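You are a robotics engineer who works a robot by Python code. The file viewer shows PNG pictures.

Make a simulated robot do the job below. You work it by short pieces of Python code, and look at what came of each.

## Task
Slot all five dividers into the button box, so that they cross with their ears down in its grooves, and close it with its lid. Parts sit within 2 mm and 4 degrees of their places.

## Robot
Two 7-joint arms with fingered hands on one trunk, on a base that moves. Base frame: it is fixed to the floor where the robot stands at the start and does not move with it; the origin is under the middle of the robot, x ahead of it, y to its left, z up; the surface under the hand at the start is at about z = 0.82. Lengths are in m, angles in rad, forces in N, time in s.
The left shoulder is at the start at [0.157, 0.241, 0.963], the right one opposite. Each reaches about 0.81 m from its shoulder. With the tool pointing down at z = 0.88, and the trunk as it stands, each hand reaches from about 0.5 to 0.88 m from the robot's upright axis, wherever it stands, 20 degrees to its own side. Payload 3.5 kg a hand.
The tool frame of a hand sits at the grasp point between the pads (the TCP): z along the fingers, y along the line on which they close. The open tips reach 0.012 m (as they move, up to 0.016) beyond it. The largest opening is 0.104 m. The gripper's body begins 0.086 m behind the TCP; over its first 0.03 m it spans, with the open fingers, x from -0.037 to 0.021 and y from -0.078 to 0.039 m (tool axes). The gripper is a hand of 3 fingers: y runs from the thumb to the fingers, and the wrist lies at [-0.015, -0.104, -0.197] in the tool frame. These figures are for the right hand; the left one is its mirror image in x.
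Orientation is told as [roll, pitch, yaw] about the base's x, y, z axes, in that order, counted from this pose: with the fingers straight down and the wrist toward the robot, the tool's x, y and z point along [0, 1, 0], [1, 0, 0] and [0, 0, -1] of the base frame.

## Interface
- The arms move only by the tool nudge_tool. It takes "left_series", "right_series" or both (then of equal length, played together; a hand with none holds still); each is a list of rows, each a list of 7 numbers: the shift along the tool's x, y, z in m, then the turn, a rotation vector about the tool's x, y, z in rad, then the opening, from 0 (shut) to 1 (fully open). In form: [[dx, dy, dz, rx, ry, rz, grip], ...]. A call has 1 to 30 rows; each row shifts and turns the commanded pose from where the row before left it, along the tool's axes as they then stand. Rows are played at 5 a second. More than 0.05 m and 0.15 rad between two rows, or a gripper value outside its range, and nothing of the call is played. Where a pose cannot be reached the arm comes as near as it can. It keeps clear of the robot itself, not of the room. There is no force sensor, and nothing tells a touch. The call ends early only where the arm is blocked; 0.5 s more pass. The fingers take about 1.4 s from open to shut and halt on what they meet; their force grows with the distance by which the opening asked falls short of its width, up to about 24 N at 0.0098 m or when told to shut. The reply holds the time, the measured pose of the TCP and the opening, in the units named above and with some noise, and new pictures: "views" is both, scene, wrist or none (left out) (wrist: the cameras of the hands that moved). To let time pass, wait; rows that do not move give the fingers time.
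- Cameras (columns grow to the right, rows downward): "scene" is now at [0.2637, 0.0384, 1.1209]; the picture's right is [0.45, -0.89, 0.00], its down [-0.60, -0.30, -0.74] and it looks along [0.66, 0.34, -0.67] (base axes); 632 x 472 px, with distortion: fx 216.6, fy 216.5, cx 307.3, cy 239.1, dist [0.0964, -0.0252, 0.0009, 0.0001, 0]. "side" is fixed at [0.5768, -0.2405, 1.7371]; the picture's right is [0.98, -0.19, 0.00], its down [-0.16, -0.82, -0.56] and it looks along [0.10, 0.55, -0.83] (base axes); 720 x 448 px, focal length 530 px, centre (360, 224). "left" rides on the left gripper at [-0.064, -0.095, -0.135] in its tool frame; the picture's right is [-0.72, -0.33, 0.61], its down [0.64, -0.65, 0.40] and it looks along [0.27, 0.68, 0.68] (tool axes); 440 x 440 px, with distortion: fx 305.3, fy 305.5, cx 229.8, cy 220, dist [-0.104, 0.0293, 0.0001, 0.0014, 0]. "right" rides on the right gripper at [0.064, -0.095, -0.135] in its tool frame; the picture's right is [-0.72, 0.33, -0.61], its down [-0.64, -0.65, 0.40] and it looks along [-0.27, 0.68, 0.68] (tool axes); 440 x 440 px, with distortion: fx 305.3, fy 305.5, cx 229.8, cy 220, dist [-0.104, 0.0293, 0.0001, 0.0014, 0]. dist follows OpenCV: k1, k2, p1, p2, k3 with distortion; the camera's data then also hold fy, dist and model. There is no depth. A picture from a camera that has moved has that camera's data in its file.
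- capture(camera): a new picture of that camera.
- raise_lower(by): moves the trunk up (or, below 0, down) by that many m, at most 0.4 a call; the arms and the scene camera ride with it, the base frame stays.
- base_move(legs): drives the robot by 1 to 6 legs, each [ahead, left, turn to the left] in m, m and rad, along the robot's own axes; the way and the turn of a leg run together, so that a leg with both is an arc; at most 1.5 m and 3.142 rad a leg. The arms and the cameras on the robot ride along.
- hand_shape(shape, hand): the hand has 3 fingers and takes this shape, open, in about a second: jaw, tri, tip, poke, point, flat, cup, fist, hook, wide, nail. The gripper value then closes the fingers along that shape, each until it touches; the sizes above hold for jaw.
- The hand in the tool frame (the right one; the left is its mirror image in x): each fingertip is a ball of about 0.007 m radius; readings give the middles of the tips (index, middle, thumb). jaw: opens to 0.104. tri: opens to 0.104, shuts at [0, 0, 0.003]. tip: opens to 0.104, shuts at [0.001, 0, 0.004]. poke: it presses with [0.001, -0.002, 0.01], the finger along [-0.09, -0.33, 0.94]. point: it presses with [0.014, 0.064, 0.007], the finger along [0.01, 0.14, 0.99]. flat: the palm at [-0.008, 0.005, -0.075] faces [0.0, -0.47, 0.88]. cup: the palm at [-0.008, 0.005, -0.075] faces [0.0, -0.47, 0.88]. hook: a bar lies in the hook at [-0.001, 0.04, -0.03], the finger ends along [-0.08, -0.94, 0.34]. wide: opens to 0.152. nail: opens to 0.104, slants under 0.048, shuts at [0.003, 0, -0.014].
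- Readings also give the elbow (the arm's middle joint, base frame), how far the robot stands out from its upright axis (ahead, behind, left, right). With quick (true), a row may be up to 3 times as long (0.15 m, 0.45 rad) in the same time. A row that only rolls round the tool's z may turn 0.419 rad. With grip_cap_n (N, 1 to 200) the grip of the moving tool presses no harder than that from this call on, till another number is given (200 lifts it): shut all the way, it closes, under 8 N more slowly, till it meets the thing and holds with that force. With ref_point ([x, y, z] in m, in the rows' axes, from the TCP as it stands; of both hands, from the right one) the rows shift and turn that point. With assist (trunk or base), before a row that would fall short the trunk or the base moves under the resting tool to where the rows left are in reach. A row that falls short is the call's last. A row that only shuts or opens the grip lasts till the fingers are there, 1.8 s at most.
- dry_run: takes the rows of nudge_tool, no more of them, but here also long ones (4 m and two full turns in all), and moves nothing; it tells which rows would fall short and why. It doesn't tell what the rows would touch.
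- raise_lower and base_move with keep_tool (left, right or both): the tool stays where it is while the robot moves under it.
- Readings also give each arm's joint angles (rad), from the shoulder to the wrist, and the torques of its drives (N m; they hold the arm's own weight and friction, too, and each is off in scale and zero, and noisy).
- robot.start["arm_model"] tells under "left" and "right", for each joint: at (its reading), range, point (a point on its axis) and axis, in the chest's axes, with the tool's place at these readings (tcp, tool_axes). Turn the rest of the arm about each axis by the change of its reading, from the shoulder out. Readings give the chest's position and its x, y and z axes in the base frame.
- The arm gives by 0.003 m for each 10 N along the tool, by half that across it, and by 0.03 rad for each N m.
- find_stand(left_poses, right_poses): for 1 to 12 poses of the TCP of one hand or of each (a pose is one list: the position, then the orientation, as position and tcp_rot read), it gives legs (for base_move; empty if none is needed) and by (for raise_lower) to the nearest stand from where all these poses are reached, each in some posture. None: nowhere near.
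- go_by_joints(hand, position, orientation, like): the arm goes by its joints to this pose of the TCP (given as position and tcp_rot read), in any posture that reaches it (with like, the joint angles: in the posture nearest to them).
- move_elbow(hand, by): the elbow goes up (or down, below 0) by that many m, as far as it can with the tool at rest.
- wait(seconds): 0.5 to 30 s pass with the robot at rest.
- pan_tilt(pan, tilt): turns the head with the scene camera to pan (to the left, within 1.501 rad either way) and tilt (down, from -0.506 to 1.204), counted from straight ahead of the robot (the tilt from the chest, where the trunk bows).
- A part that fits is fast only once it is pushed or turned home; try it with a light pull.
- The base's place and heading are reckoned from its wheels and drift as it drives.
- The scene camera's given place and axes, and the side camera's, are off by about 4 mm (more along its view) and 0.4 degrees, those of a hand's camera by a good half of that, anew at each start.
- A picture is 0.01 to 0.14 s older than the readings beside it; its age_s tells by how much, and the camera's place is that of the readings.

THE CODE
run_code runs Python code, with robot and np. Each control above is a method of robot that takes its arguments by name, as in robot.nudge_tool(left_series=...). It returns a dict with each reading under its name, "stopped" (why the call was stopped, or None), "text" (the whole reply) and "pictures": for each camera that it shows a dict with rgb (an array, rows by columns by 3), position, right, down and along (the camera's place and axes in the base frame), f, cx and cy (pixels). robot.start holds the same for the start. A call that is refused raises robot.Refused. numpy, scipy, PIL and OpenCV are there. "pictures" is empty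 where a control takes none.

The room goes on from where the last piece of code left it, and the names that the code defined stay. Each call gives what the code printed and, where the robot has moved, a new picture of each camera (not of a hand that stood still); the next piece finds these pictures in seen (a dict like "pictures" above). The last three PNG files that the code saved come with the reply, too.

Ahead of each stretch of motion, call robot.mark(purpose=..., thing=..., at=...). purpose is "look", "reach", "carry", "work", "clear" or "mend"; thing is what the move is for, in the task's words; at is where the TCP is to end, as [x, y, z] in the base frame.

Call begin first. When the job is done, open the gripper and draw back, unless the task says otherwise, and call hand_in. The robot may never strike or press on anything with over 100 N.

Request:
begin()

```text
The code runs in /workdir/runs/start0.
clock: 0.0
left_position: [0.4148, 0.3865, 1.0765]
left_tcp_rot: [-0.001, 0.0, 0.001]
left_gripper_width: 0.1036
left_shape: jaw
left_fingertips: [[-0.0058, 0.0578, 0.0031], [0.0111, 0.0593, 0.004], [0.0002, -0.059, 0.0021]]
left_joint angles: [2.864, 1.333, -1.323, 1.909, 1.806, -2.011, 0.637]
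left_joint torques: [5.11, -6.3, 3.88, -1.83, -0.3, 0.32, 0.04]
left_elbow: [0.2136, 0.5269, 1.0429]
right_position: [0.4729, -0.0051, 1.1465]
right_tcp_rot: [0.001, 0.001, 0.001]
right_gripper_width: 0.1036
right_shape: jaw
right_fingertips: [[0.0057, 0.0576, 0.0025], [-0.0115, 0.0593, 0.0035], [0.0001, -0.0589, 0.0017]]
right_joint angles: [2.765, 0.127, -1.171, 1.356, -1.503, 2.011, -1.866]
right_joint torques: [9.69, 2.22, 2.44, -4.0, -0.51, -0.11, 0.03]
right_elbow: [0.3612, -0.2512, 1.1894]
trunk travel left (down, up): [-0.065, 0.689]
robot x, y, heading: [-0.0039, -0.0001, 0.007]
stands out: [0.549, 0.24, 0.593, 0.324]
chest position: [0.1381, 0.0005, 0.971]
chest axes: [[0.9226, 0.0, -0.3857], [0.0, 1.0, 0.0], [0.3857, 0.0, 0.9226]]
head pan, tilt: [0.471, 0.737]
at 0 s; pictures: scene, right, left, side
```

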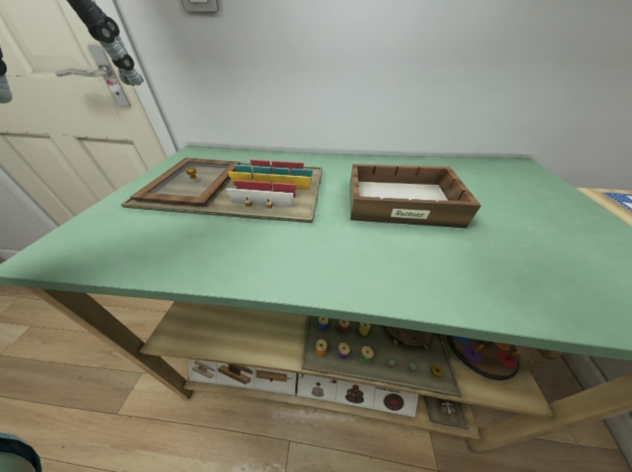

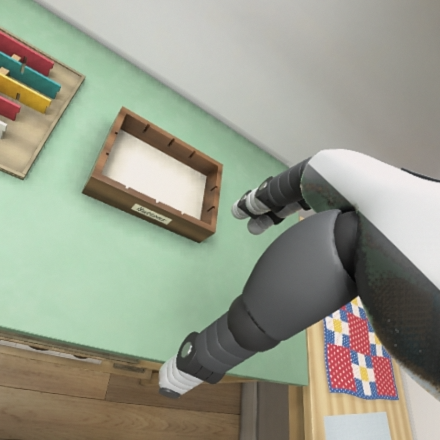

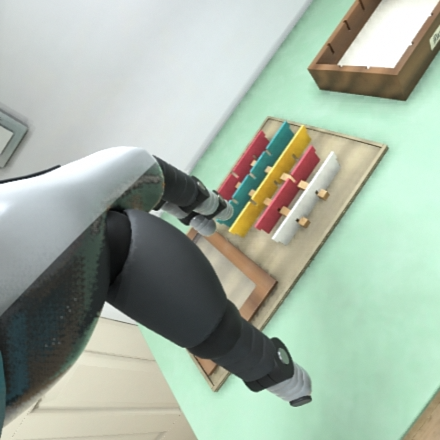

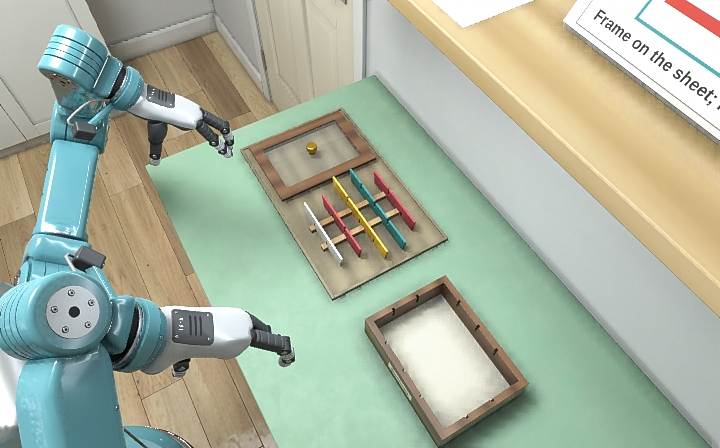

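```python
import cv2, json
from PIL import Image
print(robot.start.keys())
P0=robot.start['pictures']
for k,v in P0.items():
    print(k,{a:(b if a!='rgb' else b.shape) for a,b in v.items()})
print(robot.start['arm_model'])
def crop(p,x0,y0,x1,y1,s,name):
    im=Image.fromarray(np.asarray(p['rgb']).astype(np.uint8)).crop((x0,y0,x1,y1)).resize((int((x1-x0)*s),int((y1-y0)*s)),Image.BICUBIC)
    im.save(name)
crop(P0['side'],230,95,460,310,5,'a.png')
crop(P0['side'],350,265,540,448,5,'b.png')
crop(P0['scene'],110,140,500,240,4,'c.png')
```

```text
dict_keys(['stopped', 'text', 'clock', 'left_position', 'left_tcp_rot', 'left_gripper_width', 'left_shape', 'left_fingertips', 'left_joint angles', 'left_joint torques', 'left_elbow', 'right_position', 'right_tcp_rot', 'right_gripper_width', 'right_shape', 'right_fingertips', 'right_joint angles', 'right_joint torques', 'right_elbow', 'trunk travel left (down, up)', 'robot x, y, heading', 'stands out', 'chest position', 'chest axes', 'head pan, tilt', 'pictures', 'arm_model'])
scene {'position': array([0.2637, 0.0384, 1.1209]), 'right': array([ 0.4538, -0.8911,  0.    ]), 'down': array([-0.598 , -0.3045, -0.7414]), 'along': array([ 0.6606,  0.3364, -0.6711]), 'f': 216.6, 'cx': 307.3, 'cy': 239.1, 'fy': 216.5, 'dist': array([ 0.0964, -0.0252,  0.0009,  0.0001,  0.    ]), 'model': 'radial', 'age_s': 0.109, 'rgb': (472, 632, 3)}
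right {'position': array([0.3785, 0.0576, 1.2826]), 'right': array([ 0.3277, -0.7194,  0.6125]), 'down': array([-0.6525, -0.6411, -0.4039]), 'along': array([ 0.6833, -0.2673, -0.6795]), 'f': 305.3, 'cx': 229.8, 'cy': 220.0, 'fy': 305.5, 'dist': array([-1.04e-01,  2.93e-02,  1.00e-04,  1.40e-03,  0.00e+00]), 'model': 'radial', 'age_s': 0.117, 'rgb': (440, 440, 3)}
left {'position': array([0.3216, 0.3233, 1.2091]), 'right': array([-0.3266, -0.7203, -0.6119]), 'down': array([-0.6537,  0.6398, -0.4041]), 'along': array([ 0.6827,  0.268 , -0.6798]), 'f': 305.3, 'cx': 229.8, 'cy': 220.0, 'fy': 305.5, 'dist': array([-1.04e-01,  2.93e-02,  1.00e-04,  1.40e-03,  0.00e+00]), 'model': 'radial', 'age_s': 0.122, 'rgb': (440, 440, 3)}
side {'position': array([ 0.5768, -0.2405,  1.7371]), 'right': array([ 0.9822, -0.1876,  0.    ]), 'down': array([-0.1559, -0.8163, -0.5562]), 'along': array([ 0.1044,  0.5463, -0.831 ]), 'f': 529.8, 'cx': 360.0, 'cy': 224.0, 'age_s': 0.113, 'rgb': (448, 720, 3)}
{'left': {'at': [2.86426, 1.33291, -1.32366, 1.90974, 1.80729, -2.0101, 0.63757], 'range': [[-1.15192, 2.96706], [-0.40143, 2.56563], [-2.56563, 2.56563], [0.03491, 2.51327], [-2.86234, 2.86234], [-2.00713, 2.00713], [-3.00197, 3.00197]], 'point': [[0.02, 0.1735, 0.0], [0.02, 0.2405, 0.0], [0.0258, 0.3285, 0.0205], [0.0401, 0.5271, 0.0963], [0.0421, 0.5032, 0.1868], [0.0421, 0.4013, 0.3463], [0.0896, 0.4013, 0.3185]], 'axis': [[0.0, -1.0, 0.0], [-0.9618, 0.0, 0.2738], [-0.0645, -0.9718, -0.2266], [0.9977, -0.0576, -0.0369], [-0.0001, 0.5386, -0.8425], [-0.3002, -0.8037, -0.5138], [-0.8633, -0.0001, 0.5047]], 'slides': [False, False, False, False, False, False, False], 'tcp': [0.2145, 0.3862, 0.2046], 'tool_axes': [[-0.0003, 1.0, -0.0001], [0.9226, 0.0003, 0.3857], [0.3857, 0.0, -0.9226]]}, 'right':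 {'at': [2.7653, 0.12776, -1.17129, 1.35699, -1.50203, 2.00992, -1.86611], 'range': [[-1.15192, 2.96706], [-0.40143, 2.56563], [-2.56563, 2.56563], [0.03491, 2.51327], [-2.86234, 2.86234], [-2.00713, 2.00713], [-3.00197, 3.00197]], 'point': [[0.02, -0.1735, 0.0], [0.02, -0.2405, 0.0], [0.053, -0.252, 0.0835], [0.1208, -0.2527, 0.2855], [0.1121, -0.1847, 0.3492], [0.0678, -0.0208, 0.4329], [0.1153, -0.0208, 0.4051]], 'axis': [[0.0, -1.0, 0.0], [0.93, 0.0, -0.3674], [0.3644, -0.1274, 0.9225], [-0.875, -0.3858, 0.2924], [-0.234, 0.8659, 0.4421], [-0.4829, 0.2911, -0.8259], [0.8632, 0.0, -0.5048]], 'slides': [False, False, False, False, False, False, False], 'tcp': [0.2402, -0.0057, 0.2912], 'tool_axes': [[0.0, 1.0, 0.0], [0.9226, 0.0, 0.3856], [0.3856, 0.0, -0.9226]]}}
at 0 s; pictures: a.png, b.png, c.png
```

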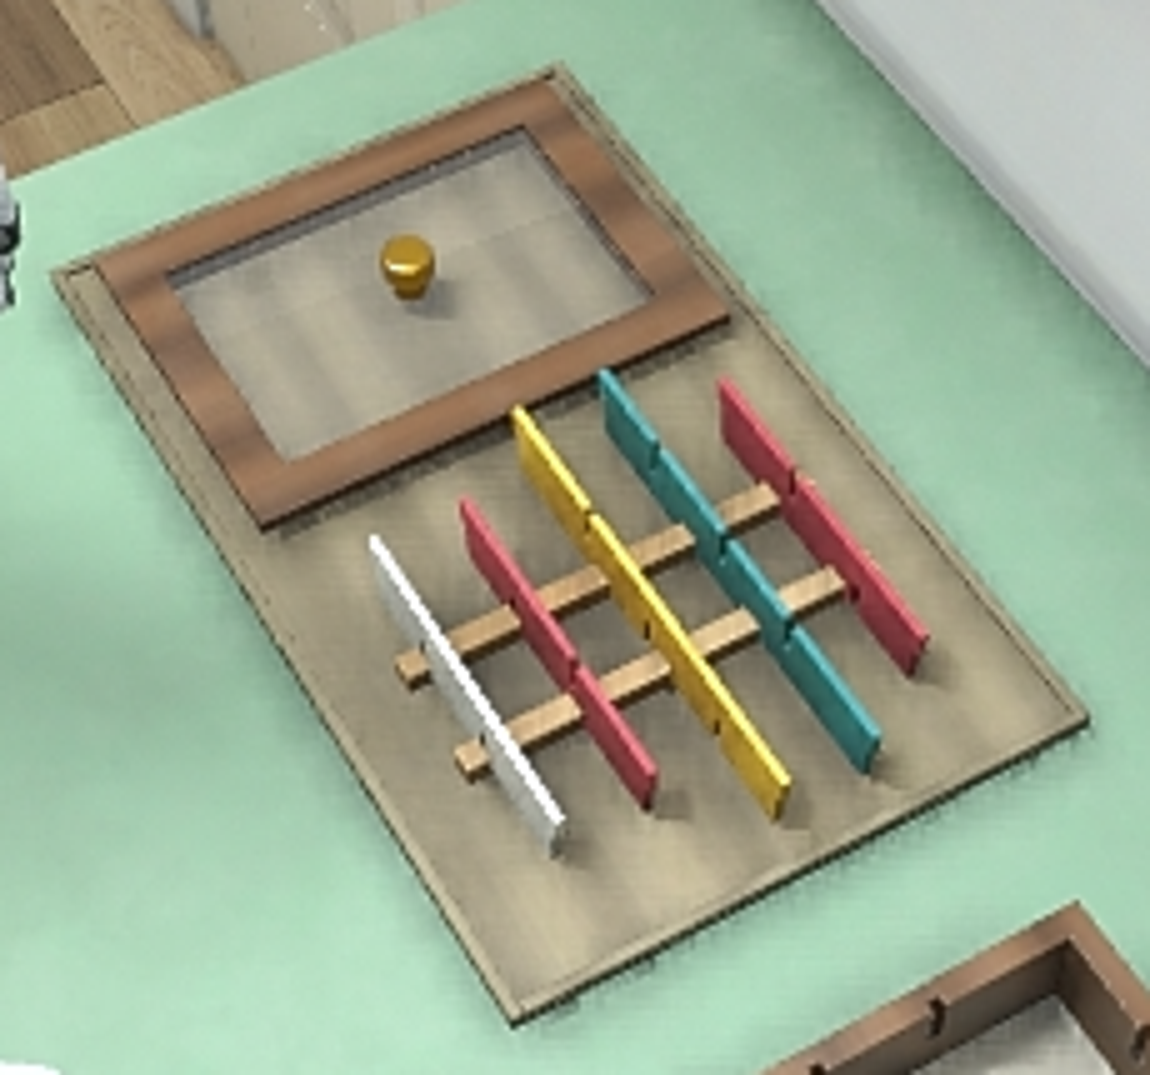

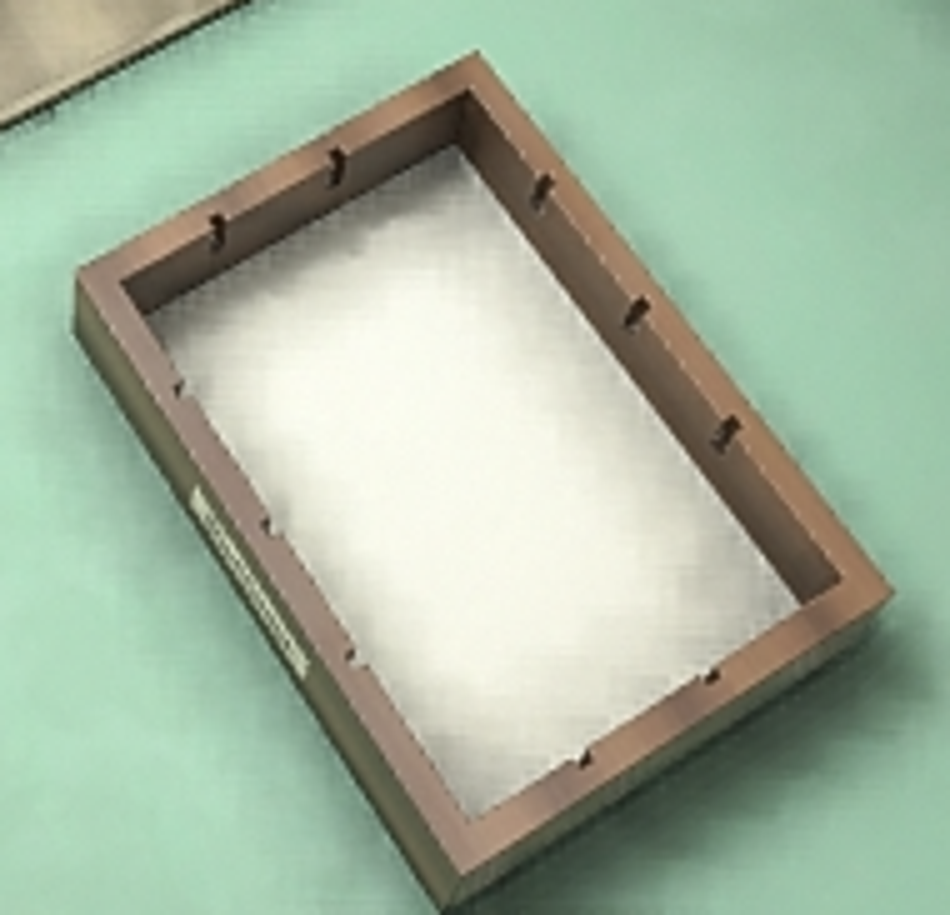

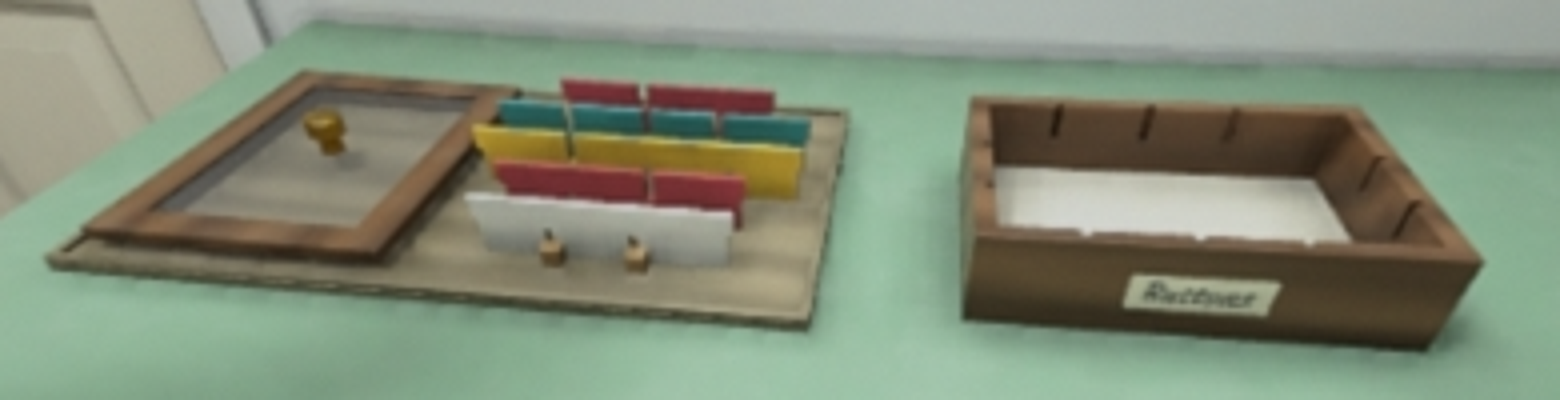

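```python
def cap(cam,n=6):
    ims=[];ps=[]
    for i in range(n):
        r=robot.capture(camera=cam)
        p=r['pictures'][cam]; ims.append(np.asarray(p['rgb']).astype(np.float32)); ps.append(p)
    q=dict(ps[-1]); q['rgb']=np.mean(ims,0)
    for k in ['position','right','down','along']:
        q[k]=np.mean([p[k] for p in ps],0)
    return q
A={c:cap(c,8) for c in ['scene','side','left','right']}
def crop(p,x0,y0,x1,y1,s,name,gain=1.0,ret=False):
    a=np.clip(np.asarray(p['rgb']).astype(np.float32)*gain,0,255)[y0:y1,x0:x1]
    a=cv2.resize(a,None,fx=s,fy=s,interpolation=cv2.INTER_CUBIC)
    a=np.clip(a,0,255).astype(np.uint8)
    if ret: return a
    Image.fromarray(a).save(name)
crop(A['left'],190,100,400,270,6,'a.png')
crop(A['right'],0,10,240,260,5,'b.png')
crop(A['scene'],215,150,335,225,11,'c.png')
print(robot.capture(camera='side')['text'])
```

```text
taken
at 0 s; pictures: a.png, b.png, c.png
```

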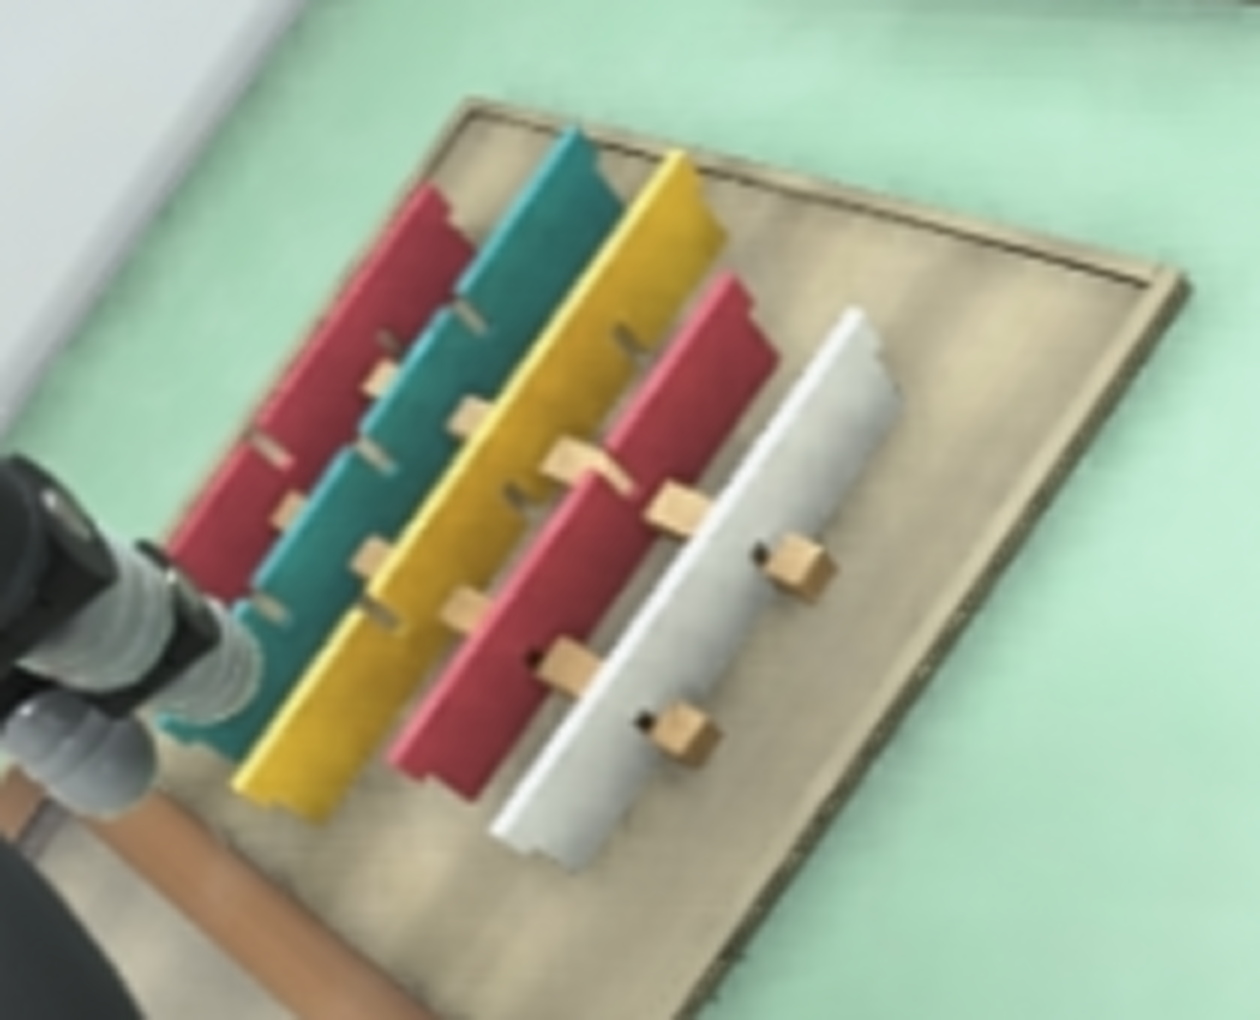

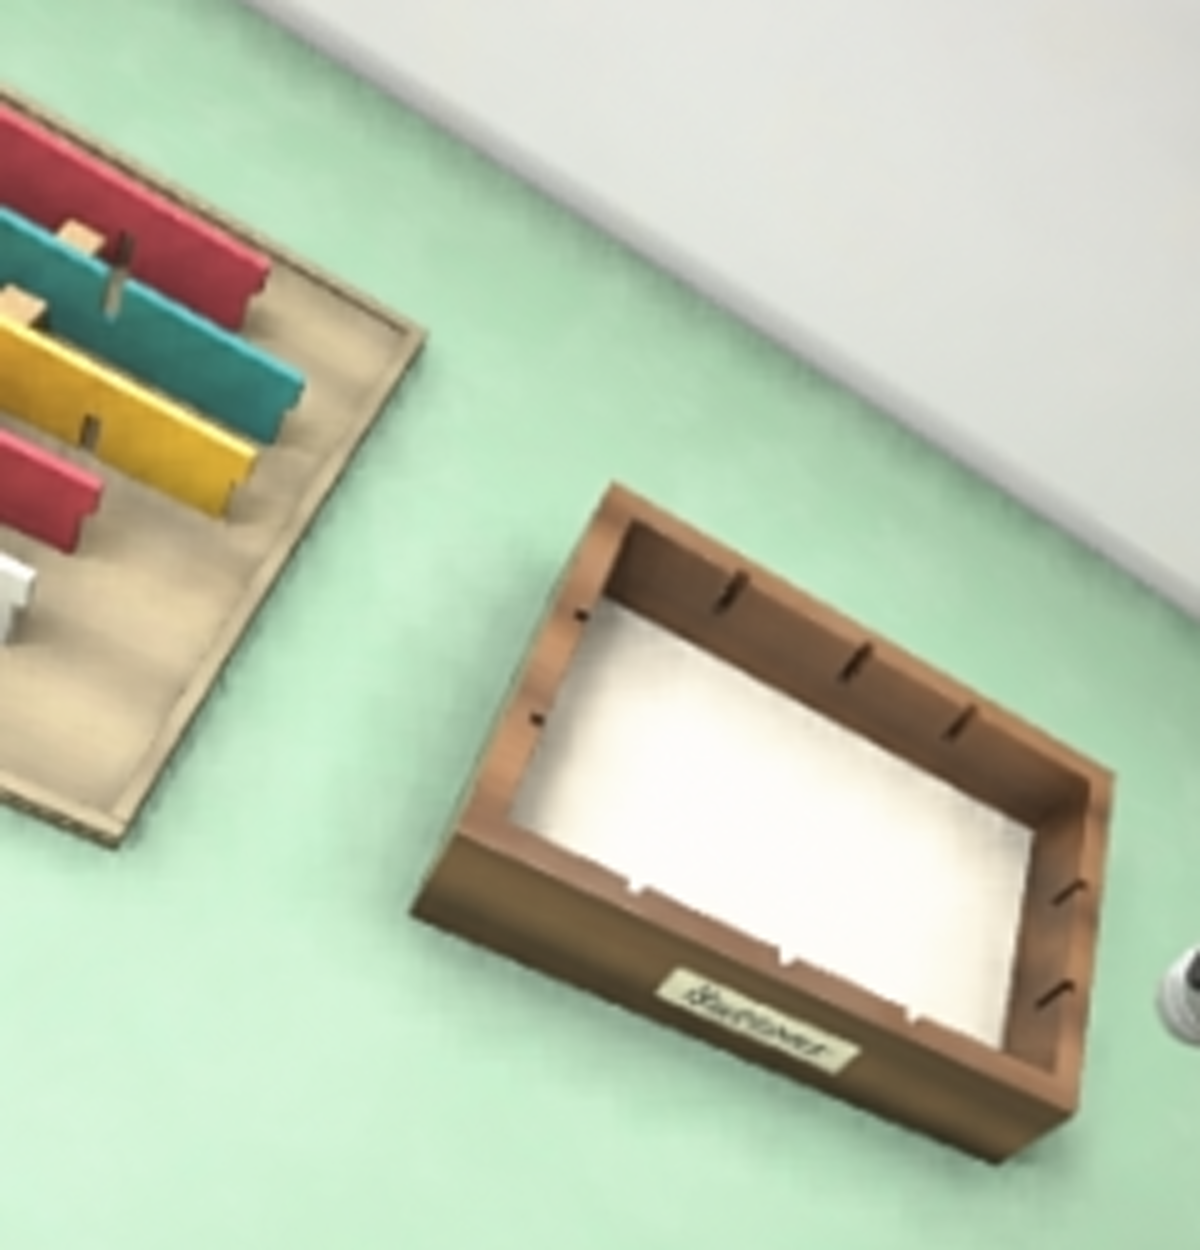

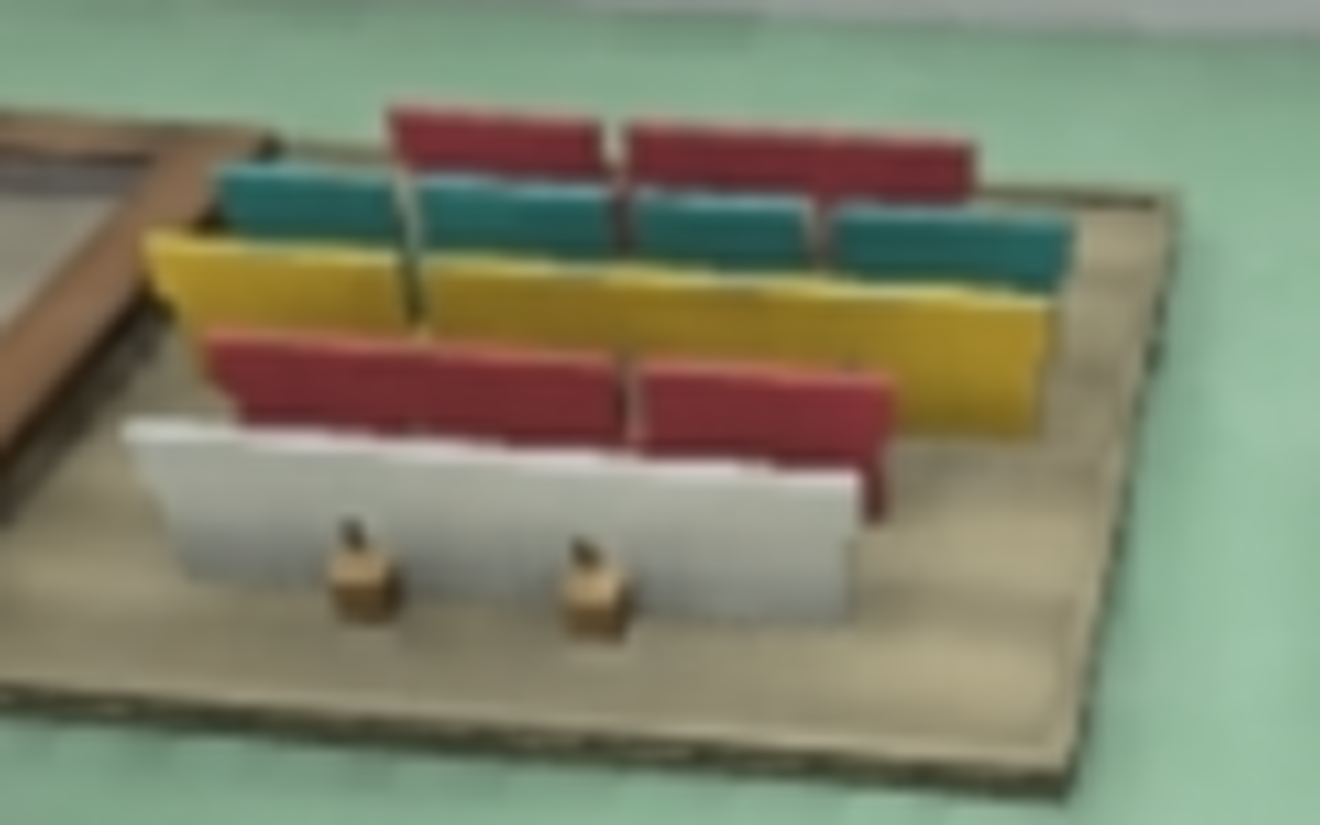

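```python
from scipy.optimize import least_squares
from scipy.spatial.transform import Rotation as Rot
from scipy import ndimage as ndi
def camR(p): return np.array([p['right'],p['down'],p['along']])
def proj(p,X):
    X=np.atleast_2d(X); c=(X-p['position'])@camR(p).T
    x=c[:,0]/c[:,2]; y=c[:,1]/c[:,2]
    d=p.get('dist')
    if d is not None:
        r2=x*x+y*y; k=1+d[0]*r2+d[1]*r2*r2+d[4]*r2**3
        x,y=x*k+2*d[2]*x*y+d[3]*(r2+2*x*x), y*k+d[2]*(r2+2*y*y)+2*d[3]*x*y
    return np.stack([p['f']*x+p['cx'],p.get('fy',p['f'])*y+p['cy']],1)
def ray(p,uv):
    x0=(uv[0]-p['cx'])/p['f']; y0=(uv[1]-p['cy'])/p.get('fy',p['f']); x,y=x0,y0
    d=p.get('dist')
    if d is not None:
        for i in range(30):
            r2=x*x+y*y; k=1+d[0]*r2+d[1]*r2*r2+d[4]*r2**3
            x,y=(x0-2*d[2]*x*y-d[3]*(r2+2*x*x))/k,(y0-d[2]*(r2+2*y*y)-2*d[3]*x*y)/k
    v=camR(p).T@np.array([x,y,1]); return v/np.linalg.norm(v)
def onz(p,uv,z):
    v=ray(p,uv); return p['position']+v*(z-p['position'][2])/v[2]
def tri(obs):
    M=np.zeros((3,3)); b=np.zeros(3)
    for p,uv in obs:
        v=ray(p,uv); Q=np.eye(3)-np.outer(v,v); M+=Q; b+=Q@p['position']
    X=np.linalg.solve(M,b)
    return X,[np.round(proj(p,X)[0]-uv,1) for p,uv in obs]
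def U(x0,y0,s): return lambda X,Y:np.array([x0+X/s,y0+Y/s])
sb=U(350,265,5); rb=U(0,10,5); sc=U(110,140,4); sa=U(230,95,5); la=U(190,100,6); sc2=U(215,150,11)
np.set_printoptions(precision=4,suppress=True,linewidth=160)
S,R_,L_,C=A['side'],A['right'],A['left'],A['scene']
pts={'FL':[(S,sb(477,52)),(R_,rb(614,482)),(C,sc(973,97))],
'NL':[(S,sb(77,271)),(R_,rb(458,830)),(C,sc(972,234))],
'NR':[(S,sb(461,878)),(R_,rb(1078,1108)),(C,sc(1483,262))],
'FR':[(S,sb(895,593)),(R_,rb(1114,773)),(C,sc(1360,107))],
'NLb':[(S,sb(74,330)),(R_,rb(411,912)),(C,sc(964,318))],
'NRb':[(S,sb(443,912)),(R_,rb(998,1165)),(C,sc(1427,349))],
'wL':[(S,sa(374,537)),(L_,la(494,830)),(C,sc2(125,428))],
'wR':[(S,sa(562,822)),(L_,la(855,310)),(C,sc2(860,476)),(R_,rb(33,572))],
'r1L':[(S,sa(465,500)),(L_,la(392,762)),(C,sc2(203,334))],
'r1R':[(S,sa(655,773)),(L_,la(731,273)),(C,sc2(893,376)),(R_,rb(102,485))],
'yL':[(S,sa(516,408)),(L_,la(236,787)),(C,sc2(143,236))],
'yR':[(S,sa(788,781)),(L_,la(678,150)),(C,sc2(1055,295)),(R_,rb(255,455))],
'tL':[(S,sa(604,370)),(L_,la(160,722)),(C,sc2(213,168))],
'tR':[(S,sa(878,735)),(L_,la(575,127)),(C,sc2(1075,215)),(R_,rb(303,378))],
'r2L':[(S,sa(724,380)),(C,sc2(387,107))],
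'r2R':[(S,sa(926,640)),(L_,la(429,184)),(C,sc2(976,143)),(R_,rb(268,263))],
'knob':[(S,sa(408,255)),(C,sc(325,117))],
'lid1':[(S,sa(262,524)),(C,sc(379,250))],
'lid2':[(S,sa(731,314)),(C,sc(520,88))],
'lid3':[(S,sa(548,79)),(C,sc(303,72))],
'lid4':[(S,sa(96,266)),(C,sc(82,232))],
'trayNR':[(S,sa(515,1018)),(L_,la(1185,275)),(C,sc(808,320)),(R_,rb(120,838))],
'trayFR':[(S,sa(1089,718)),(L_,la(470,98)),(C,sc(849,110)),(R_,rb(427,332))],
}
T={}
for k,o in pts.items():
    T[k],e=tri(o); print(k,T[k],*e)
for a,b in [('FL','FR'),('NL','NR'),('NL','FL'),('NR','FR'),('wR','wL'),('r1R','r1L'),('yR','yL'),('tR','tL'),('r2R','r2L'),('lid1','lid2'),('lid4','lid3'),('lid1','lid4'),('lid2','lid3')]:
    d=T[b]-T[a]; print(a,b,np.linalg.norm(d).round(4),np.degrees(np.arctan2(d[1],d[0])).round(1),(T[a]+T[b])/2)
```

```text
FL [0.8172 0.1845 0.8796] [ 0.  -0.9] [0.2 0.8] [0.1 0. ]
NL [0.6573 0.1295 0.8787] [ 0.1 -1.8] [-0.5  0.7] [1.2 0.4]
NR [ 0.7351 -0.0893  0.8793] [ 0.7 -1.9] [0.8 1.8] [-0.5  0. ]
FR [ 0.8956 -0.0323  0.8797] [-0.1 -1.1] [1.1 0.7] [-0.7  0.4]
NLb [0.6568 0.1282 0.8264] [ 0.4 -1.2] [0.  1.3] [ 0.2 -0. ]
NRb [ 0.7352 -0.0898  0.8257] [ 0.2 -1.1] [1.  0.8] [-0.7  0.3]
wL [0.5855 0.4123 0.862 ] [-0.4 -1.6] [ 0.5 -1.2] [0.5 1.1]
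wR [0.6407 0.2665 0.8609] [ 0.7 -2.1] [-0.2 -3. ] [0.1 1.5] [-1.8  1.5]
r1L [0.6249 0.4258 0.8611] [-0.6 -2. ] [ 0.4 -1.8] [0.4 1.5]
r1R [0.6794 0.2801 0.8614] [ 0.6 -1.7] [-0.4 -3.3] [0.1 1.6] [-2.3  0.9]
yL [0.6531 0.4675 0.8633] [-0.6 -1.7] [ 0.2 -1.8] [0.3 1.4]
yR [0.7287 0.2657 0.8619] [ 0.6 -1.3] [-0.2 -3.1] [-0.3  1.6] [-1.6  0.4]
tL [0.6935 0.4813 0.862 ] [-0.5 -1.4] [ 0.  -1.3] [0.3 1.2]
tR [0.7677 0.28   0.8621] [ 0.6 -1.5] [-0.3 -3.1] [-0.4  1.6] [-1.3  0.9]
r2L [0.7418 0.4624 0.8656] [-0.6 -1. ] [0.8 0.5]
r2R [0.7976 0.3221 0.8608] [ 0.5 -2.1] [-0.2 -2.9] [-0.1  1.4] [-1.5  1.4]
knob [0.6198 0.5568 0.8653] [-0.4 -0.5] [0.6 0.3]
lid1 [0.5401 0.4383 0.8449] [-0.5 -0.7] [0.9 0.4]
lid2 [0.7569 0.5174 0.8424] [-0.6 -1. ] [0.8 0.5]
lid3 [0.7011 0.6785 0.8413] [-0.8 -0.9] [1.  0.5]
lid4 [0.4813 0.5994 0.8411] [-0.8 -0.7] [1.4 0.4]
trayNR [0.6111 0.2036 0.8261] [ 0.8 -1.3] [-0.7 -3. ] [-0.   1.4] [-2.1  1.2]
trayFR [0.8616 0.2923 0.8281] [ 0.7 -1.7] [-0.  -2.8] [-0.4  1.3] [-1.5  0.8]
FL FR 0.2305 -70.1 [0.8564 0.0761 0.8797]
NL NR 0.2322 -70.4 [0.6962 0.0201 0.879 ]
NL FL 0.1692 19.0 [0.7373 0.157  0.8791]
NR FR 0.1703 19.6 [ 0.8153 -0.0608  0.8795]
wR wL 0.1559 110.7 [0.6131 0.3394 0.8614]
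r1R r1L 0.1556 110.5 [0.6521 0.353  0.8613]
yR yL 0.2155 110.6 [0.6909 0.3666 0.8626]
tR tL 0.2145 110.2 [0.7306 0.3806 0.8621]
r2R r2L 0.1511 111.7 [0.7697 0.3922 0.8632]
lid1 lid2 0.2308 20.1 [0.6485 0.4779 0.8437]
lid4 lid3 0.2336 19.8 [0.5912 0.639  0.8412]
lid1 lid4 0.1716 110.1 [0.5107 0.5189 0.843 ]
lid2 lid3 0.1704 109.1 [0.729  0.5979 0.8419]
at 0 s; pictures: none, as the robot has not moved
```

```python
th=np.radians(20); Rt=Rot.from_euler('z',th).as_matrix()
for uv in [(0,279),(300,311),(630,349),(190,146),(535,156)]:
    X=onz(C,uv,0.822); print('scene',uv,X,Rt.T@X)
for uv in [(147,166),(270,447),(373,76)]:
    X=onz(S,uv,0.822); print('side',uv,X,Rt.T@X)
X,e=tri([(C,np.array([142,351.])),(C,np.array([142,351.]))]) if 0 else (None,None)
R0=np.array([[0,1,0],[1,0,0],[0,0,-1.]]).T
def Rtool(rpy): return Rot.from_euler('xyz',rpy).as_matrix()@R0
def rpy_of(R): return Rot.from_matrix(R@R0.T).as_euler('xyz')
AM=robot.start['arm_model']
def fk(h,q,full=False):
    m=AM[h]; R=np.eye(3); t=np.zeros(3); pts=[]
    for i in range(7):
        a=np.array(m['axis'][i]); a=a/np.linalg.norm(a); p=np.array(m['point'][i])
        pts.append(R@p+t)
        Ri=Rot.from_rotvec(a*(q[i]-m['at'][i])).as_matrix()
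        t=R@(p-Ri@p)+t; R=R@Ri
    out=(R@np.array(m['tcp'])+t, R@np.array(m['tool_axes']).T)
    return out+(pts,) if full else out
cp=np.array(robot.start['chest position']); cR=np.array(robot.start['chest axes']).T
for h in ['left','right']:
    p,R,pp=fk(h,AM[h]['at'],True); print(h,cR@p+cp,rpy_of(cR@R),[cR@x+cp for x in pp])
def P(x,y,z,yaw): return list(Rt@np.array([x,y,z]))+[0,0,th+np.radians(yaw)]
Lp=[P(0.858,0.11,0.86,0),P(0.692,0.11,0.86,0),P(0.773,0.312,0.86,0),P(0.746,-0.22,0.86,0),P(0.746,-0.22,0.95,0),P(0.746,-0.22,0.86,-90),P(0.746,-0.22,0.95,-90),P(0.746,-0.22,0.88,90)]
Rp=[P(0.733,0.11,0.86,0),P(0.733,0.11,0.93,0),P(0.746,-0.27,0.86,90),P(0.746,-0.27,0.95,90)]
print(robot.find_stand(left_poses=Lp[:-1],right_poses=Rp))
print(robot.find_stand(left_poses=Lp))
```

```text
scene (0, 279) [0.2526 0.5811 0.822 ] [0.4361 0.4597 0.822 ]
scene (300, 311) [0.4104 0.1254 0.822 ] [ 0.4286 -0.0226  0.822 ]
scene (630, 349) [ 0.5591 -0.262   0.822 ] [ 0.4358 -0.4374  0.822 ]
scene (190, 146) [0.8163 0.8018 0.822 ] [1.0413 0.4743 0.822 ]
scene (535, 156) [ 1.2355 -0.2758  0.822 ] [ 1.0667 -0.6817  0.822 ]
side (147, 166) [0.2519 0.6045 0.822 ] [0.4435 0.4819 0.822 ]
side (270, 447) [ 0.4668 -0.039   0.822 ] [ 0.4253 -0.1963  0.822 ]
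side (373, 76) [0.8098 0.8021 0.822 ] [1.0353 0.4767 0.822 ]
left [0.4149 0.3867 1.077 ] [ 0.     -0.      0.0003] [array([0.1566, 0.174 , 0.9633]), array([0.1566, 0.241 , 0.9633]), array([0.1698, 0.329 , 0.98  ]), array([0.2122, 0.5276, 1.0444]), array([0.249 , 0.5037, 1.1271]), array([0.3105, 0.4018, 1.2743]), array([0.3436, 0.4018, 1.2303])]
right [ 0.472  -0.0052  1.147 ] [0.     0.0001 0.    ] [array([ 0.1566, -0.173 ,  0.9633]), array([ 0.1566, -0.24  ,  0.9633]), array([ 0.2192, -0.2515,  1.0276]), array([ 0.3597, -0.2522,  1.1878]), array([ 0.3762, -0.1842,  1.2499]), array([ 0.3676, -0.0203,  1.3442]), array([ 0.4007, -0.0203,  1.3003])]
{'stopped': None, 'text': 'legs: [[0.225, 0.075, 0.0], [0.0, 0.0, 0.262]]\nby: 0.1', 'legs': [[0.225, 0.075, 0.0], [0.0, 0.0, 0.262]], 'by': 0.1, 'pictures': {}}
{'stopped': None, 'text': 'legs: [[0.225, -0.15, 0.0]]\nby: 0.0', 'legs': [[0.225, -0.15, 0.0]], 'by': 0.0, 'pictures': {}}
at 0 s; pictures: scene, side
```

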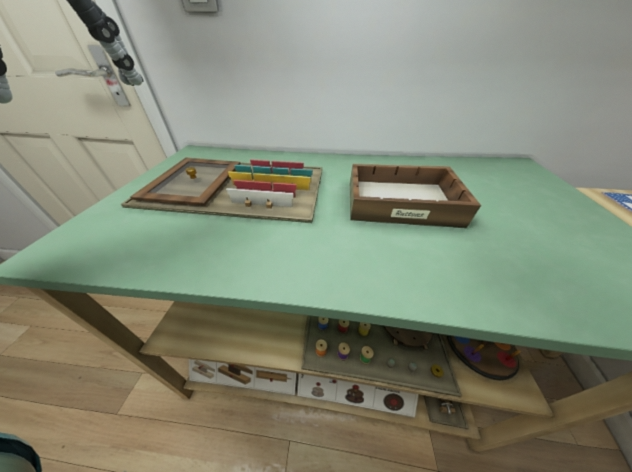

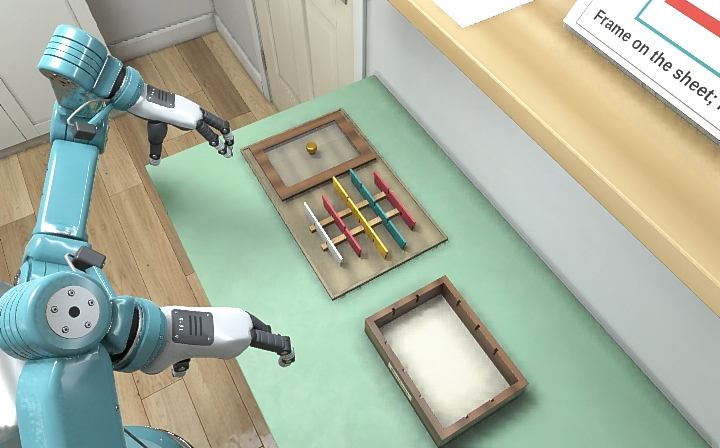

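```python
def fkJ(h,q):
    m=AM[h]; R=np.eye(3); t=np.zeros(3); pts=[];ax=[]
    for i in range(7):
        a=AX[h][i]; p=PT[h][i]
        pts.append(R@p+t); ax.append(R@a)
        Ri=cv2.Rodrigues(a*(q[i]-m['at'][i]))[0]
        t=R@(p-Ri@p)+t; R=R@Ri
    P_=R@np.array(m['tcp'])+t; RR=R@np.array(m['tool_axes']).T
    ax=np.array(ax); pts=np.array(pts)
    J=np.vstack([np.cross(ax,P_-pts).T,ax.T])
    return P_,RR,J,pts
AX={h:np.array(AM[h]['axis'])/np.linalg.norm(AM[h]['axis'],axis=1)[:,None] for h in AM}; PT={h:np.array(AM[h]['point']) for h in AM}
RG={h:np.array(AM[h]['range']) for h in AM}
def ik(h,p,R,q0,it=40):
    q=np.array(q0,float); lo,hi=RG[h].T
    for k in range(it):
        P_,RR,J,_=fkJ(h,q)
        e=np.r_[p-P_,0.3*Rot.from_matrix(R@RR.T).as_rotvec()]; J=J*np.r_[1,1,1,.3,.3,.3][:,None]
        Jp=J.T@np.linalg.inv(J@J.T+1e-4*np.eye(6))
        g=np.exp(-(q-lo)/0.3)-np.exp(-(hi-q)/0.3)
        dq=Jp@e+(np.eye(7)-Jp@J)@g*(0.3 if k<it-5 else 0)
        dq*=min(1,0.3/np.abs(dq).max()); q=np.clip(q+dq,lo,hi)
    return q,np.linalg.norm(e),np.minimum(q-lo,hi-q).min()
def evalstand(bx,by,hd,dz,seqs,verb=False):
    Rb=Rot.from_euler('z',th+np.radians(hd)).as_matrix(); tb=Rt@np.array([bx,by,dz])
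    Rc=Rb@cR; pc=Rb@cp+tb; out=[]
    for h,seq in seqs:
        q=np.array(AM[h]['at']); mm=9
        for s in seq:
            p=Rc.T@(np.array(s[:3])-pc); R=Rc.T@Rtool(s[3:])
            q,e,m=ik(h,p,R,q)
            if e>0.002: m=-e*10
            mm=min(mm,m)
            if verb: print(h,np.round(Rt.T@s[:3],3),round(np.degrees(s[5]-th)),q.round(2),round(e,4),round(m,2),'elbow',(Rt.T@(Rc@fkJ(h,q)[3][3]+pc)).round(2))
        out.append(mm)
    return np.round(out,2)
seqs=[('left',[P(0.692,0.11,0.93,0),P(0.858,0.11,0.86,0),P(0.773,0.312,0.86,0),P(0.77,-0.2,0.86,0),P(0.746,-0.22,0.95,-45),P(0.746,-0.22,0.86,-90),P(0.746,-0.22,0.95,-90)]),
('right',[P(0.733,0.11,0.93,0),P(0.733,0.11,0.86,0),P(0.746,-0.1,0.95,45),P(0.746,-0.27,0.86,90),P(0.746,-0.17,0.95,90)]),
('left',[P(0.692,0.11,0.93,0),P(0.73,-0.1,0.95,45),P(0.746,-0.22,0.95,90),P(0.746,-0.22,0.86,90)])]
for bx in [0.1,0.15,0.2]:
  for by in [-0.25,-0.15,-0.08,0.0]:
    print(bx,by,[ (hd,evalstand(bx,by,hd,0,seqs)) for hd in [-20,0,15]])
for z in [1.3,1.4,1.5]:
    print([Rt.T@onz(S,uv,z) for uv in [(385,0),(720,325)]])
```

```text
0.1 -0.25 [(-20, array([ 0.38, -6.21, -0.03])), (0, array([ 0.48, -4.32, -0.9 ])), (15, array([-0.36, -2.51, -2.4 ]))]
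0.1 -0.15 [(-20, array([ 0.34, -5.52, -0.36])), (0, array([ 0.27, -5.34, -1.45])), (15, array([-1.04, -2.57, -3.  ]))]
0.1 -0.08 [(-20, array([ 0.24, -4.74, -0.99])), (0, array([-0.25, -3.45, -2.41])), (15, array([-2.62, -3.02, -4.37]))]
0.1 0.0 [(-20, array([ 0.24, -5.14, -1.07])), (0, array([-1.94, -4.18, -3.34])), (15, array([-4.34, -3.71, -4.55]))]
0.15 -0.25 [(-20, array([ 0.33, -5.67, -0.11])), (0, array([ 0.45, -4.99, -0.21])), (15, array([ 0.19, -4.96, -3.03]))]
0.15 -0.15 [(-20, array([ 0.19, -4.32, -0.12])), (0, array([ 0.36, -2.39, -2.02])), (15, array([-1.29, -2.07, -3.35]))]
0.15 -0.08 [(-20, array([ 0.12, -4.5 , -0.87])), (0, array([ 0.22, -2.76, -2.12])), (15, array([-2.39, -2.53, -3.39]))]
0.15 0.0 [(-20, array([ 0.13, -4.71, -1.48])), (0, array([-1.4 , -3.33, -2.84])), (15, array([-3.04, -3.23, -4.34]))]
0.2 -0.25 [(-20, array([ 0.16, -5.29, -0.24])), (0, array([ 0.31, -3.87,  0.  ])), (15, array([ 0.39, -2.09, -1.44]))]
0.2 -0.15 [(-20, array([ 0.06, -3.7 , -1.79])), (0, array([ 0.19, -1.87, -1.41])), (15, array([  0.07,  -1.61, -12.06]))]
0.2 -0.08 [(-20, array([-0.07, -3.08, -0.35])), (0, array([ 0.2 , -2.24, -2.87])), (15, array([-0.93, -2.28, -3.68]))]
0.2 0.0 [(-20, array([-0.03, -3.61, -1.63])), (0, array([-0.2 , -2.78, -3.26])), (15, array([-3.1 , -3.34, -5.2 ]))]
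[array([0.8306, 0.1308, 1.3   ]), array([ 0.827 , -0.4263,  1.3   ])]
[array([0.7457, 0.004 , 1.4   ]), array([ 0.743 , -0.4256,  1.4   ])]
[array([ 0.6609, -0.1227,  1.5   ]), array([ 0.659 , -0.4249,  1.5   ])]
at 0 s; pictures: none, as the robot has not moved
```

```python
def ik(h,p,R,q0,w=0.004):
    lo,hi=RG[h].T
    def f(q):
        P_,RR,J,_=fkJ(h,q)
        return np.r_[P_-p,0.3*Rot.from_matrix(RR@R.T).as_rotvec(),w*np.exp(-(q-lo)/0.4),w*np.exp(-(hi-q)/0.4)]
    def jac(q):
        P_,RR,J,_=fkJ(h,q)
        return np.vstack([J*np.r_[1,1,1,.3,.3,.3][:,None],np.diag(-w/0.4*np.exp(-(q-lo)/0.4)),np.diag(w/0.4*np.exp(-(hi-q)/0.4))])
    r=least_squares(f,np.clip(q0,lo+1e-3,hi-1e-3),jac,bounds=(lo,hi),max_nfev=60,xtol=1e-4,ftol=1e-4)
    q=r.x
    return q,np.linalg.norm(r.fun[:6]),np.minimum(q-lo,hi-q).min()
seqs=[('left',[P(0.692,0.11,0.93,0),P(0.858,0.11,0.86,0),P(0.773,0.312,0.86,0),P(0.77,-0.2,0.86,0),P(0.746,-0.22,0.95,-45),P(0.746,-0.22,0.86,-90),P(0.746,-0.22,0.95,-90)]),
('right',[P(0.65,-0.1,1.0,0),P(0.733,0.11,0.93,0),P(0.733,0.11,0.86,0),P(0.746,-0.1,0.95,45),P(0.746,-0.27,0.86,90),P(0.746,-0.17,0.95,90)]),
('left',[P(0.692,0.11,0.93,0),P(0.73,-0.1,0.95,45),P(0.746,-0.22,0.95,90),P(0.746,-0.22,0.86,90)])]
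print(evalstand(0.15,-0.06,0,0,seqs,True))
for bx in [0.1,0.15,0.2]:
  for by in [-0.2,-0.1,0.0]:
    print(bx,by,[ (hd,evalstand(bx,by,hd,0,seqs)) for hd in [-15,0,15]])
```

```text
left [0.692 0.11  0.93 ] 0 [ 2.45  0.84 -1.52  2.14  1.44 -1.57  1.3 ] 0.0 0.38 elbow [0.5  0.39 1.07]
left [0.858 0.11  0.86 ] 0 [ 2.16  0.6  -1.55  1.52  1.2  -1.32  0.96] 0.0 0.69 elbow [0.57 0.33 1.01]
left [0.773 0.312 0.86 ] 0 [ 2.02  1.23 -1.32  1.82  1.3  -1.32  0.6 ] 0.0 0.69 elbow [0.43 0.46 0.98]
left [ 0.77 -0.2   0.86] 0 [ 2.26 -0.24 -1.62  1.13  1.24 -1.46  1.39] 0.0001 0.16 elbow [0.58 0.08 1.04]
left [ 0.746 -0.22   0.95 ] -45 [ 2.34 -0.13 -1.45  1.1   1.57 -1.23  0.52] 0.0001 0.28 elbow [0.58 0.11 1.08]
left [ 0.746 -0.22   0.86 ] -90 [ 2.11 -0.16 -1.45  0.87  1.96 -1.18 -0.58] 0.0001 0.24 elbow [0.6  0.11 1.01]
left [ 0.746 -0.22   0.95 ] -90 [ 2.3  -0.27 -1.41  0.57  2.09 -1.36 -0.66] 0.0003 0.13 elbow [0.57 0.07 1.06]
right [ 0.65 -0.1   1.  ] 0 [ 2.64  0.4  -1.46  1.91 -1.51  1.68 -1.62] 0.0 0.33 elbow [ 0.53 -0.39  1.15]
right [0.733 0.11  0.93 ] 0 [ 2.44 -0.34 -1.58  1.01 -1.73  1.53 -1.78] 0.0002 0.06 elbow [ 0.55 -0.17  1.09]
right [0.733 0.11  0.86 ] 0 [ 2.3  -0.32 -1.63  1.15 -1.86  1.49 -1.65] 0.0001 0.08 elbow [ 0.57 -0.18  1.05]
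right [ 0.746 -0.1    0.95 ] 45 [ 2.25  0.5  -1.33  1.66 -1.55  1.32 -2.7 ] 0.0001 0.3 elbow [ 0.57 -0.42  1.05]
right [ 0.746 -0.27   0.86 ] 90 [ 2.87  0.71 -2.57  2.23 -1.69  0.29 -3.  ] 0.1731 -1.73 elbow [ 0.47 -0.48  1.14]
right [ 0.746 -0.17   0.95 ] 90 [ 1.75  0.32 -0.5   1.86 -1.57  1.97 -3.  ] 0.1371 -1.37 elbow [ 0.6  -0.38  0.92]
left [0.692 0.11  0.93 ] 0 [ 2.45  0.84 -1.52  2.14  1.44 -1.57  1.3 ] 0.0 0.38 elbow [0.5  0.39 1.07]
left [ 0.73 -0.1   0.95] 45 [ 2.66 -0.2  -1.85  1.16  1.77 -1.79  1.97] 0.0001 0.2 elbow [0.53 0.09 1.14]
left [ 0.746 -0.22   0.95 ] 90 [ 2.52 -0.4  -1.76  0.79  1.89 -2.01  2.62] 0.111 -1.11 elbow [0.54 0.04 1.1 ]
left [ 0.746 -0.22   0.86 ] 90 [ 2.28 -0.4  -1.67  0.84  1.66 -2.01  2.71] 0.0983 -0.98 elbow [0.56 0.04 1.04]
[ 0.13 -1.73 -1.11]
0.1 -0.2 [(-15, array([ 0.44, -1.98, -1.22])), (0, array([ 0.48, -1.5 , -0.44])), (15, array([-0.39, -1.4 , -1.2 ]))]
0.1 -0.1 [(-15, array([ 0.32, -1.21, -0.37])), (0, array([-0.1 , -1.75, -1.03])), (15, array([-0.76, -1.79, -1.85]))]
0.1 0.0 [(-15, array([ 0.34, -0.6 , -0.95])), (0, array([-0.51, -2.11, -1.7 ])), (15, array([-1.3 , -2.23, -2.54]))]
0.15 -0.2 [(-15, array([ 0.28, -1.85, -1.12])), (0, array([ 0.4 , -1.27, -0.22])), (15, array([-0.03, -1.13, -0.97]))]
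0.15 -0.1 [(-15, array([ 0.17, -1.05, -0.17])), (0, array([ 0.31, -1.59, -0.84])), (15, array([-0.46, -1.47, -1.65]))]
0.15 0.0 [(-15, array([-1.34, -0.72, -0.78])), (0, array([-0.23, -2.05, -1.53])), (15, array([-1.07, -1.94, -2.36]))]
0.2 -0.2 [(-15, array([ 0.15, -1.77, -1.05])), (0, array([ 0.23, -1.01, -0.04])), (15, array([ 0.25, -0.8 , -0.76]))]
0.2 -0.1 [(-15, array([ 0.02, -0.95, -0.03])), (0, array([ 0.19, -1.34, -0.68])), (15, array([-0.17, -1.15, -1.47]))]
0.2 0.0 [(-15, array([ 0.05, -1.82, -0.65])), (0, array([-0.06, -1.74, -1.4 ])), (15, array([-0.94, -1.66, -2.21]))]
at 0 s; pictures: none, as the robot has not moved
```

```python
def PT_(x,y,z,yaw,tilt=0):
    R=Rtool([0,0,th+np.radians(yaw)])@Rot.from_euler('y',np.radians(tilt)).as_matrix()
    return list(Rt@np.array([x,y,z]))+list(rpy_of(R))
base=('left',[P(0.692,0.11,0.93,0),P(0.858,0.11,0.86,0),P(0.773,0.312,0.86,0),P(0.77,-0.2,0.86,0),P(0.746,-0.22,0.95,-45),P(0.746,-0.27,0.86,-90),P(0.746,-0.27,0.93,-90)])
def plus(t): return ('left',[PT_(0.733,0.11,0.93,0,t),PT_(0.73,-0.1,0.93,45,t),PT_(0.746,-0.22,0.92,90,t),PT_(0.746,-0.22,0.86,90,t)])
print(Rtool(PT_(0,0,0,90,15)[3:])[:,2]@Rt)
import time; t0=time.time()
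for dz in [0,0.12,0.24]:
  for bx in [0.12,0.17]:
    for by in [-0.4,-0.3,-0.2]:
      print(dz,bx,by,[ (hd,evalstand(bx,by,hd,dz,[base,plus(0),plus(-15)])) for hd in [-10,0,10]])
print(time.time()-t0)
crop(S,0,250,280,448,4,'a.png')
```

```text
[-0.2588  0.     -0.9659]
0 0.12 -0.4 [(-10, array([-0.4 , -0.15,  0.14])), (0, array([-0.39,  0.14,  0.22])), (10, array([-0.48,  0.11,  0.24]))]
0 0.12 -0.3 [(-10, array([ 0.54,  0.11, -0.58])), (0, array([0.51, 0.06, 0.2 ])), (10, array([ 0.31, -0.22,  0.05]))]
0 0.12 -0.2 [(-10, array([0.38, 0.  , 0.14])), (0, array([ 0.42, -0.28,  0.  ])), (10, array([-0.14, -0.79, -0.52]))]
0 0.17 -0.4 [(-10, array([-0.19,  0.  ,  0.  ])), (0, array([-0.15,  0.15,  0.09])), (10, array([-0.22,  0.15,  0.21]))]
0 0.17 -0.3 [(-10, array([ 0.37, -0.65, -0.52])), (0, array([0.46, 0.11, 0.08])), (10, array([0.51, 0.02, 0.15]))]
0 0.17 -0.2 [(-10, array([ 0.25,  0.07, -1.29])), (0, array([ 0.33, -0.07,  0.07])), (10, array([ 0.19, -0.57, -0.34]))]
0.12 0.12 -0.4 [(-10, array([-0.35,  0.23,  0.  ])), (0, array([-0.34,  0.27,  0.07])), (10, array([-0.44,  0.23,  0.21]))]
0.12 0.12 -0.3 [(-10, array([ 0.46,  0.23, -0.1 ])), (0, array([0.52, 0.2 , 0.05])), (10, array([ 0.42, -0.06,  0.1 ]))]
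0.12 0.12 -0.2 [(-10, array([0.25, 0.17, 0.  ])), (0, array([ 0.36, -0.11,  0.05])), (10, array([ 0.04, -0.67, -0.44]))]
0.12 0.17 -0.4 [(-10, array([-0.14,  0.01, -0.22])), (0, array([-0.1 , -0.47, -0.33])), (10, array([-0.17,  0.28,  0.03]))]
0.12 0.17 -0.3 [(-10, array([ 0.3 ,  0.08, -0.45])), (0, array([ 0.34,  0.2 , -0.19])), (10, array([0.45, 0.08, 0.04]))]
0.12 0.17 -0.2 [(-10, array([ 0.07,  0.12, -0.05])), (0, array([0.16, 0.03, 0.  ])), (10, array([ 0.27, -0.46, -0.28]))]
0.24 0.12 -0.4 [(-10, array([-0.5 ,  0.22,  0.01])), (0, array([-0.49,  0.33,  0.08])), (10, array([-0.59,  0.26,  0.21]))]
0.24 0.12 -0.3 [(-10, array([ 0.48,  0.17, -0.07])), (0, array([0.54, 0.27, 0.04])), (10, array([-0.03, -0.17,  0.08]))]
0.24 0.12 -0.2 [(-10, array([ 0.27,  0.25, -0.02])), (0, array([ 0.38, -0.21,  0.02])), (10, array([-0.11, -0.74, -0.53]))]
0.24 0.17 -0.4 [(-10, array([-0.28,  0.06, -2.35])), (0, array([-0.24,  0.15, -0.03])), (10, array([-0.31,  0.31,  0.04]))]
0.24 0.17 -0.3 [(-10, array([ 0.33,  0.  , -0.42])), (0, array([ 0.37,  0.14, -0.16])), (10, array([0.47, 0.06, 0.04]))]
0.24 0.17 -0.2 [(-10, array([ 0.1 ,  0.05, -0.39])), (0, array([ 0.19,  0.01, -0.03])), (10, array([ 0.22, -0.52, -0.34]))]
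20.836291551589966
at 0 s; pictures: a.png
```

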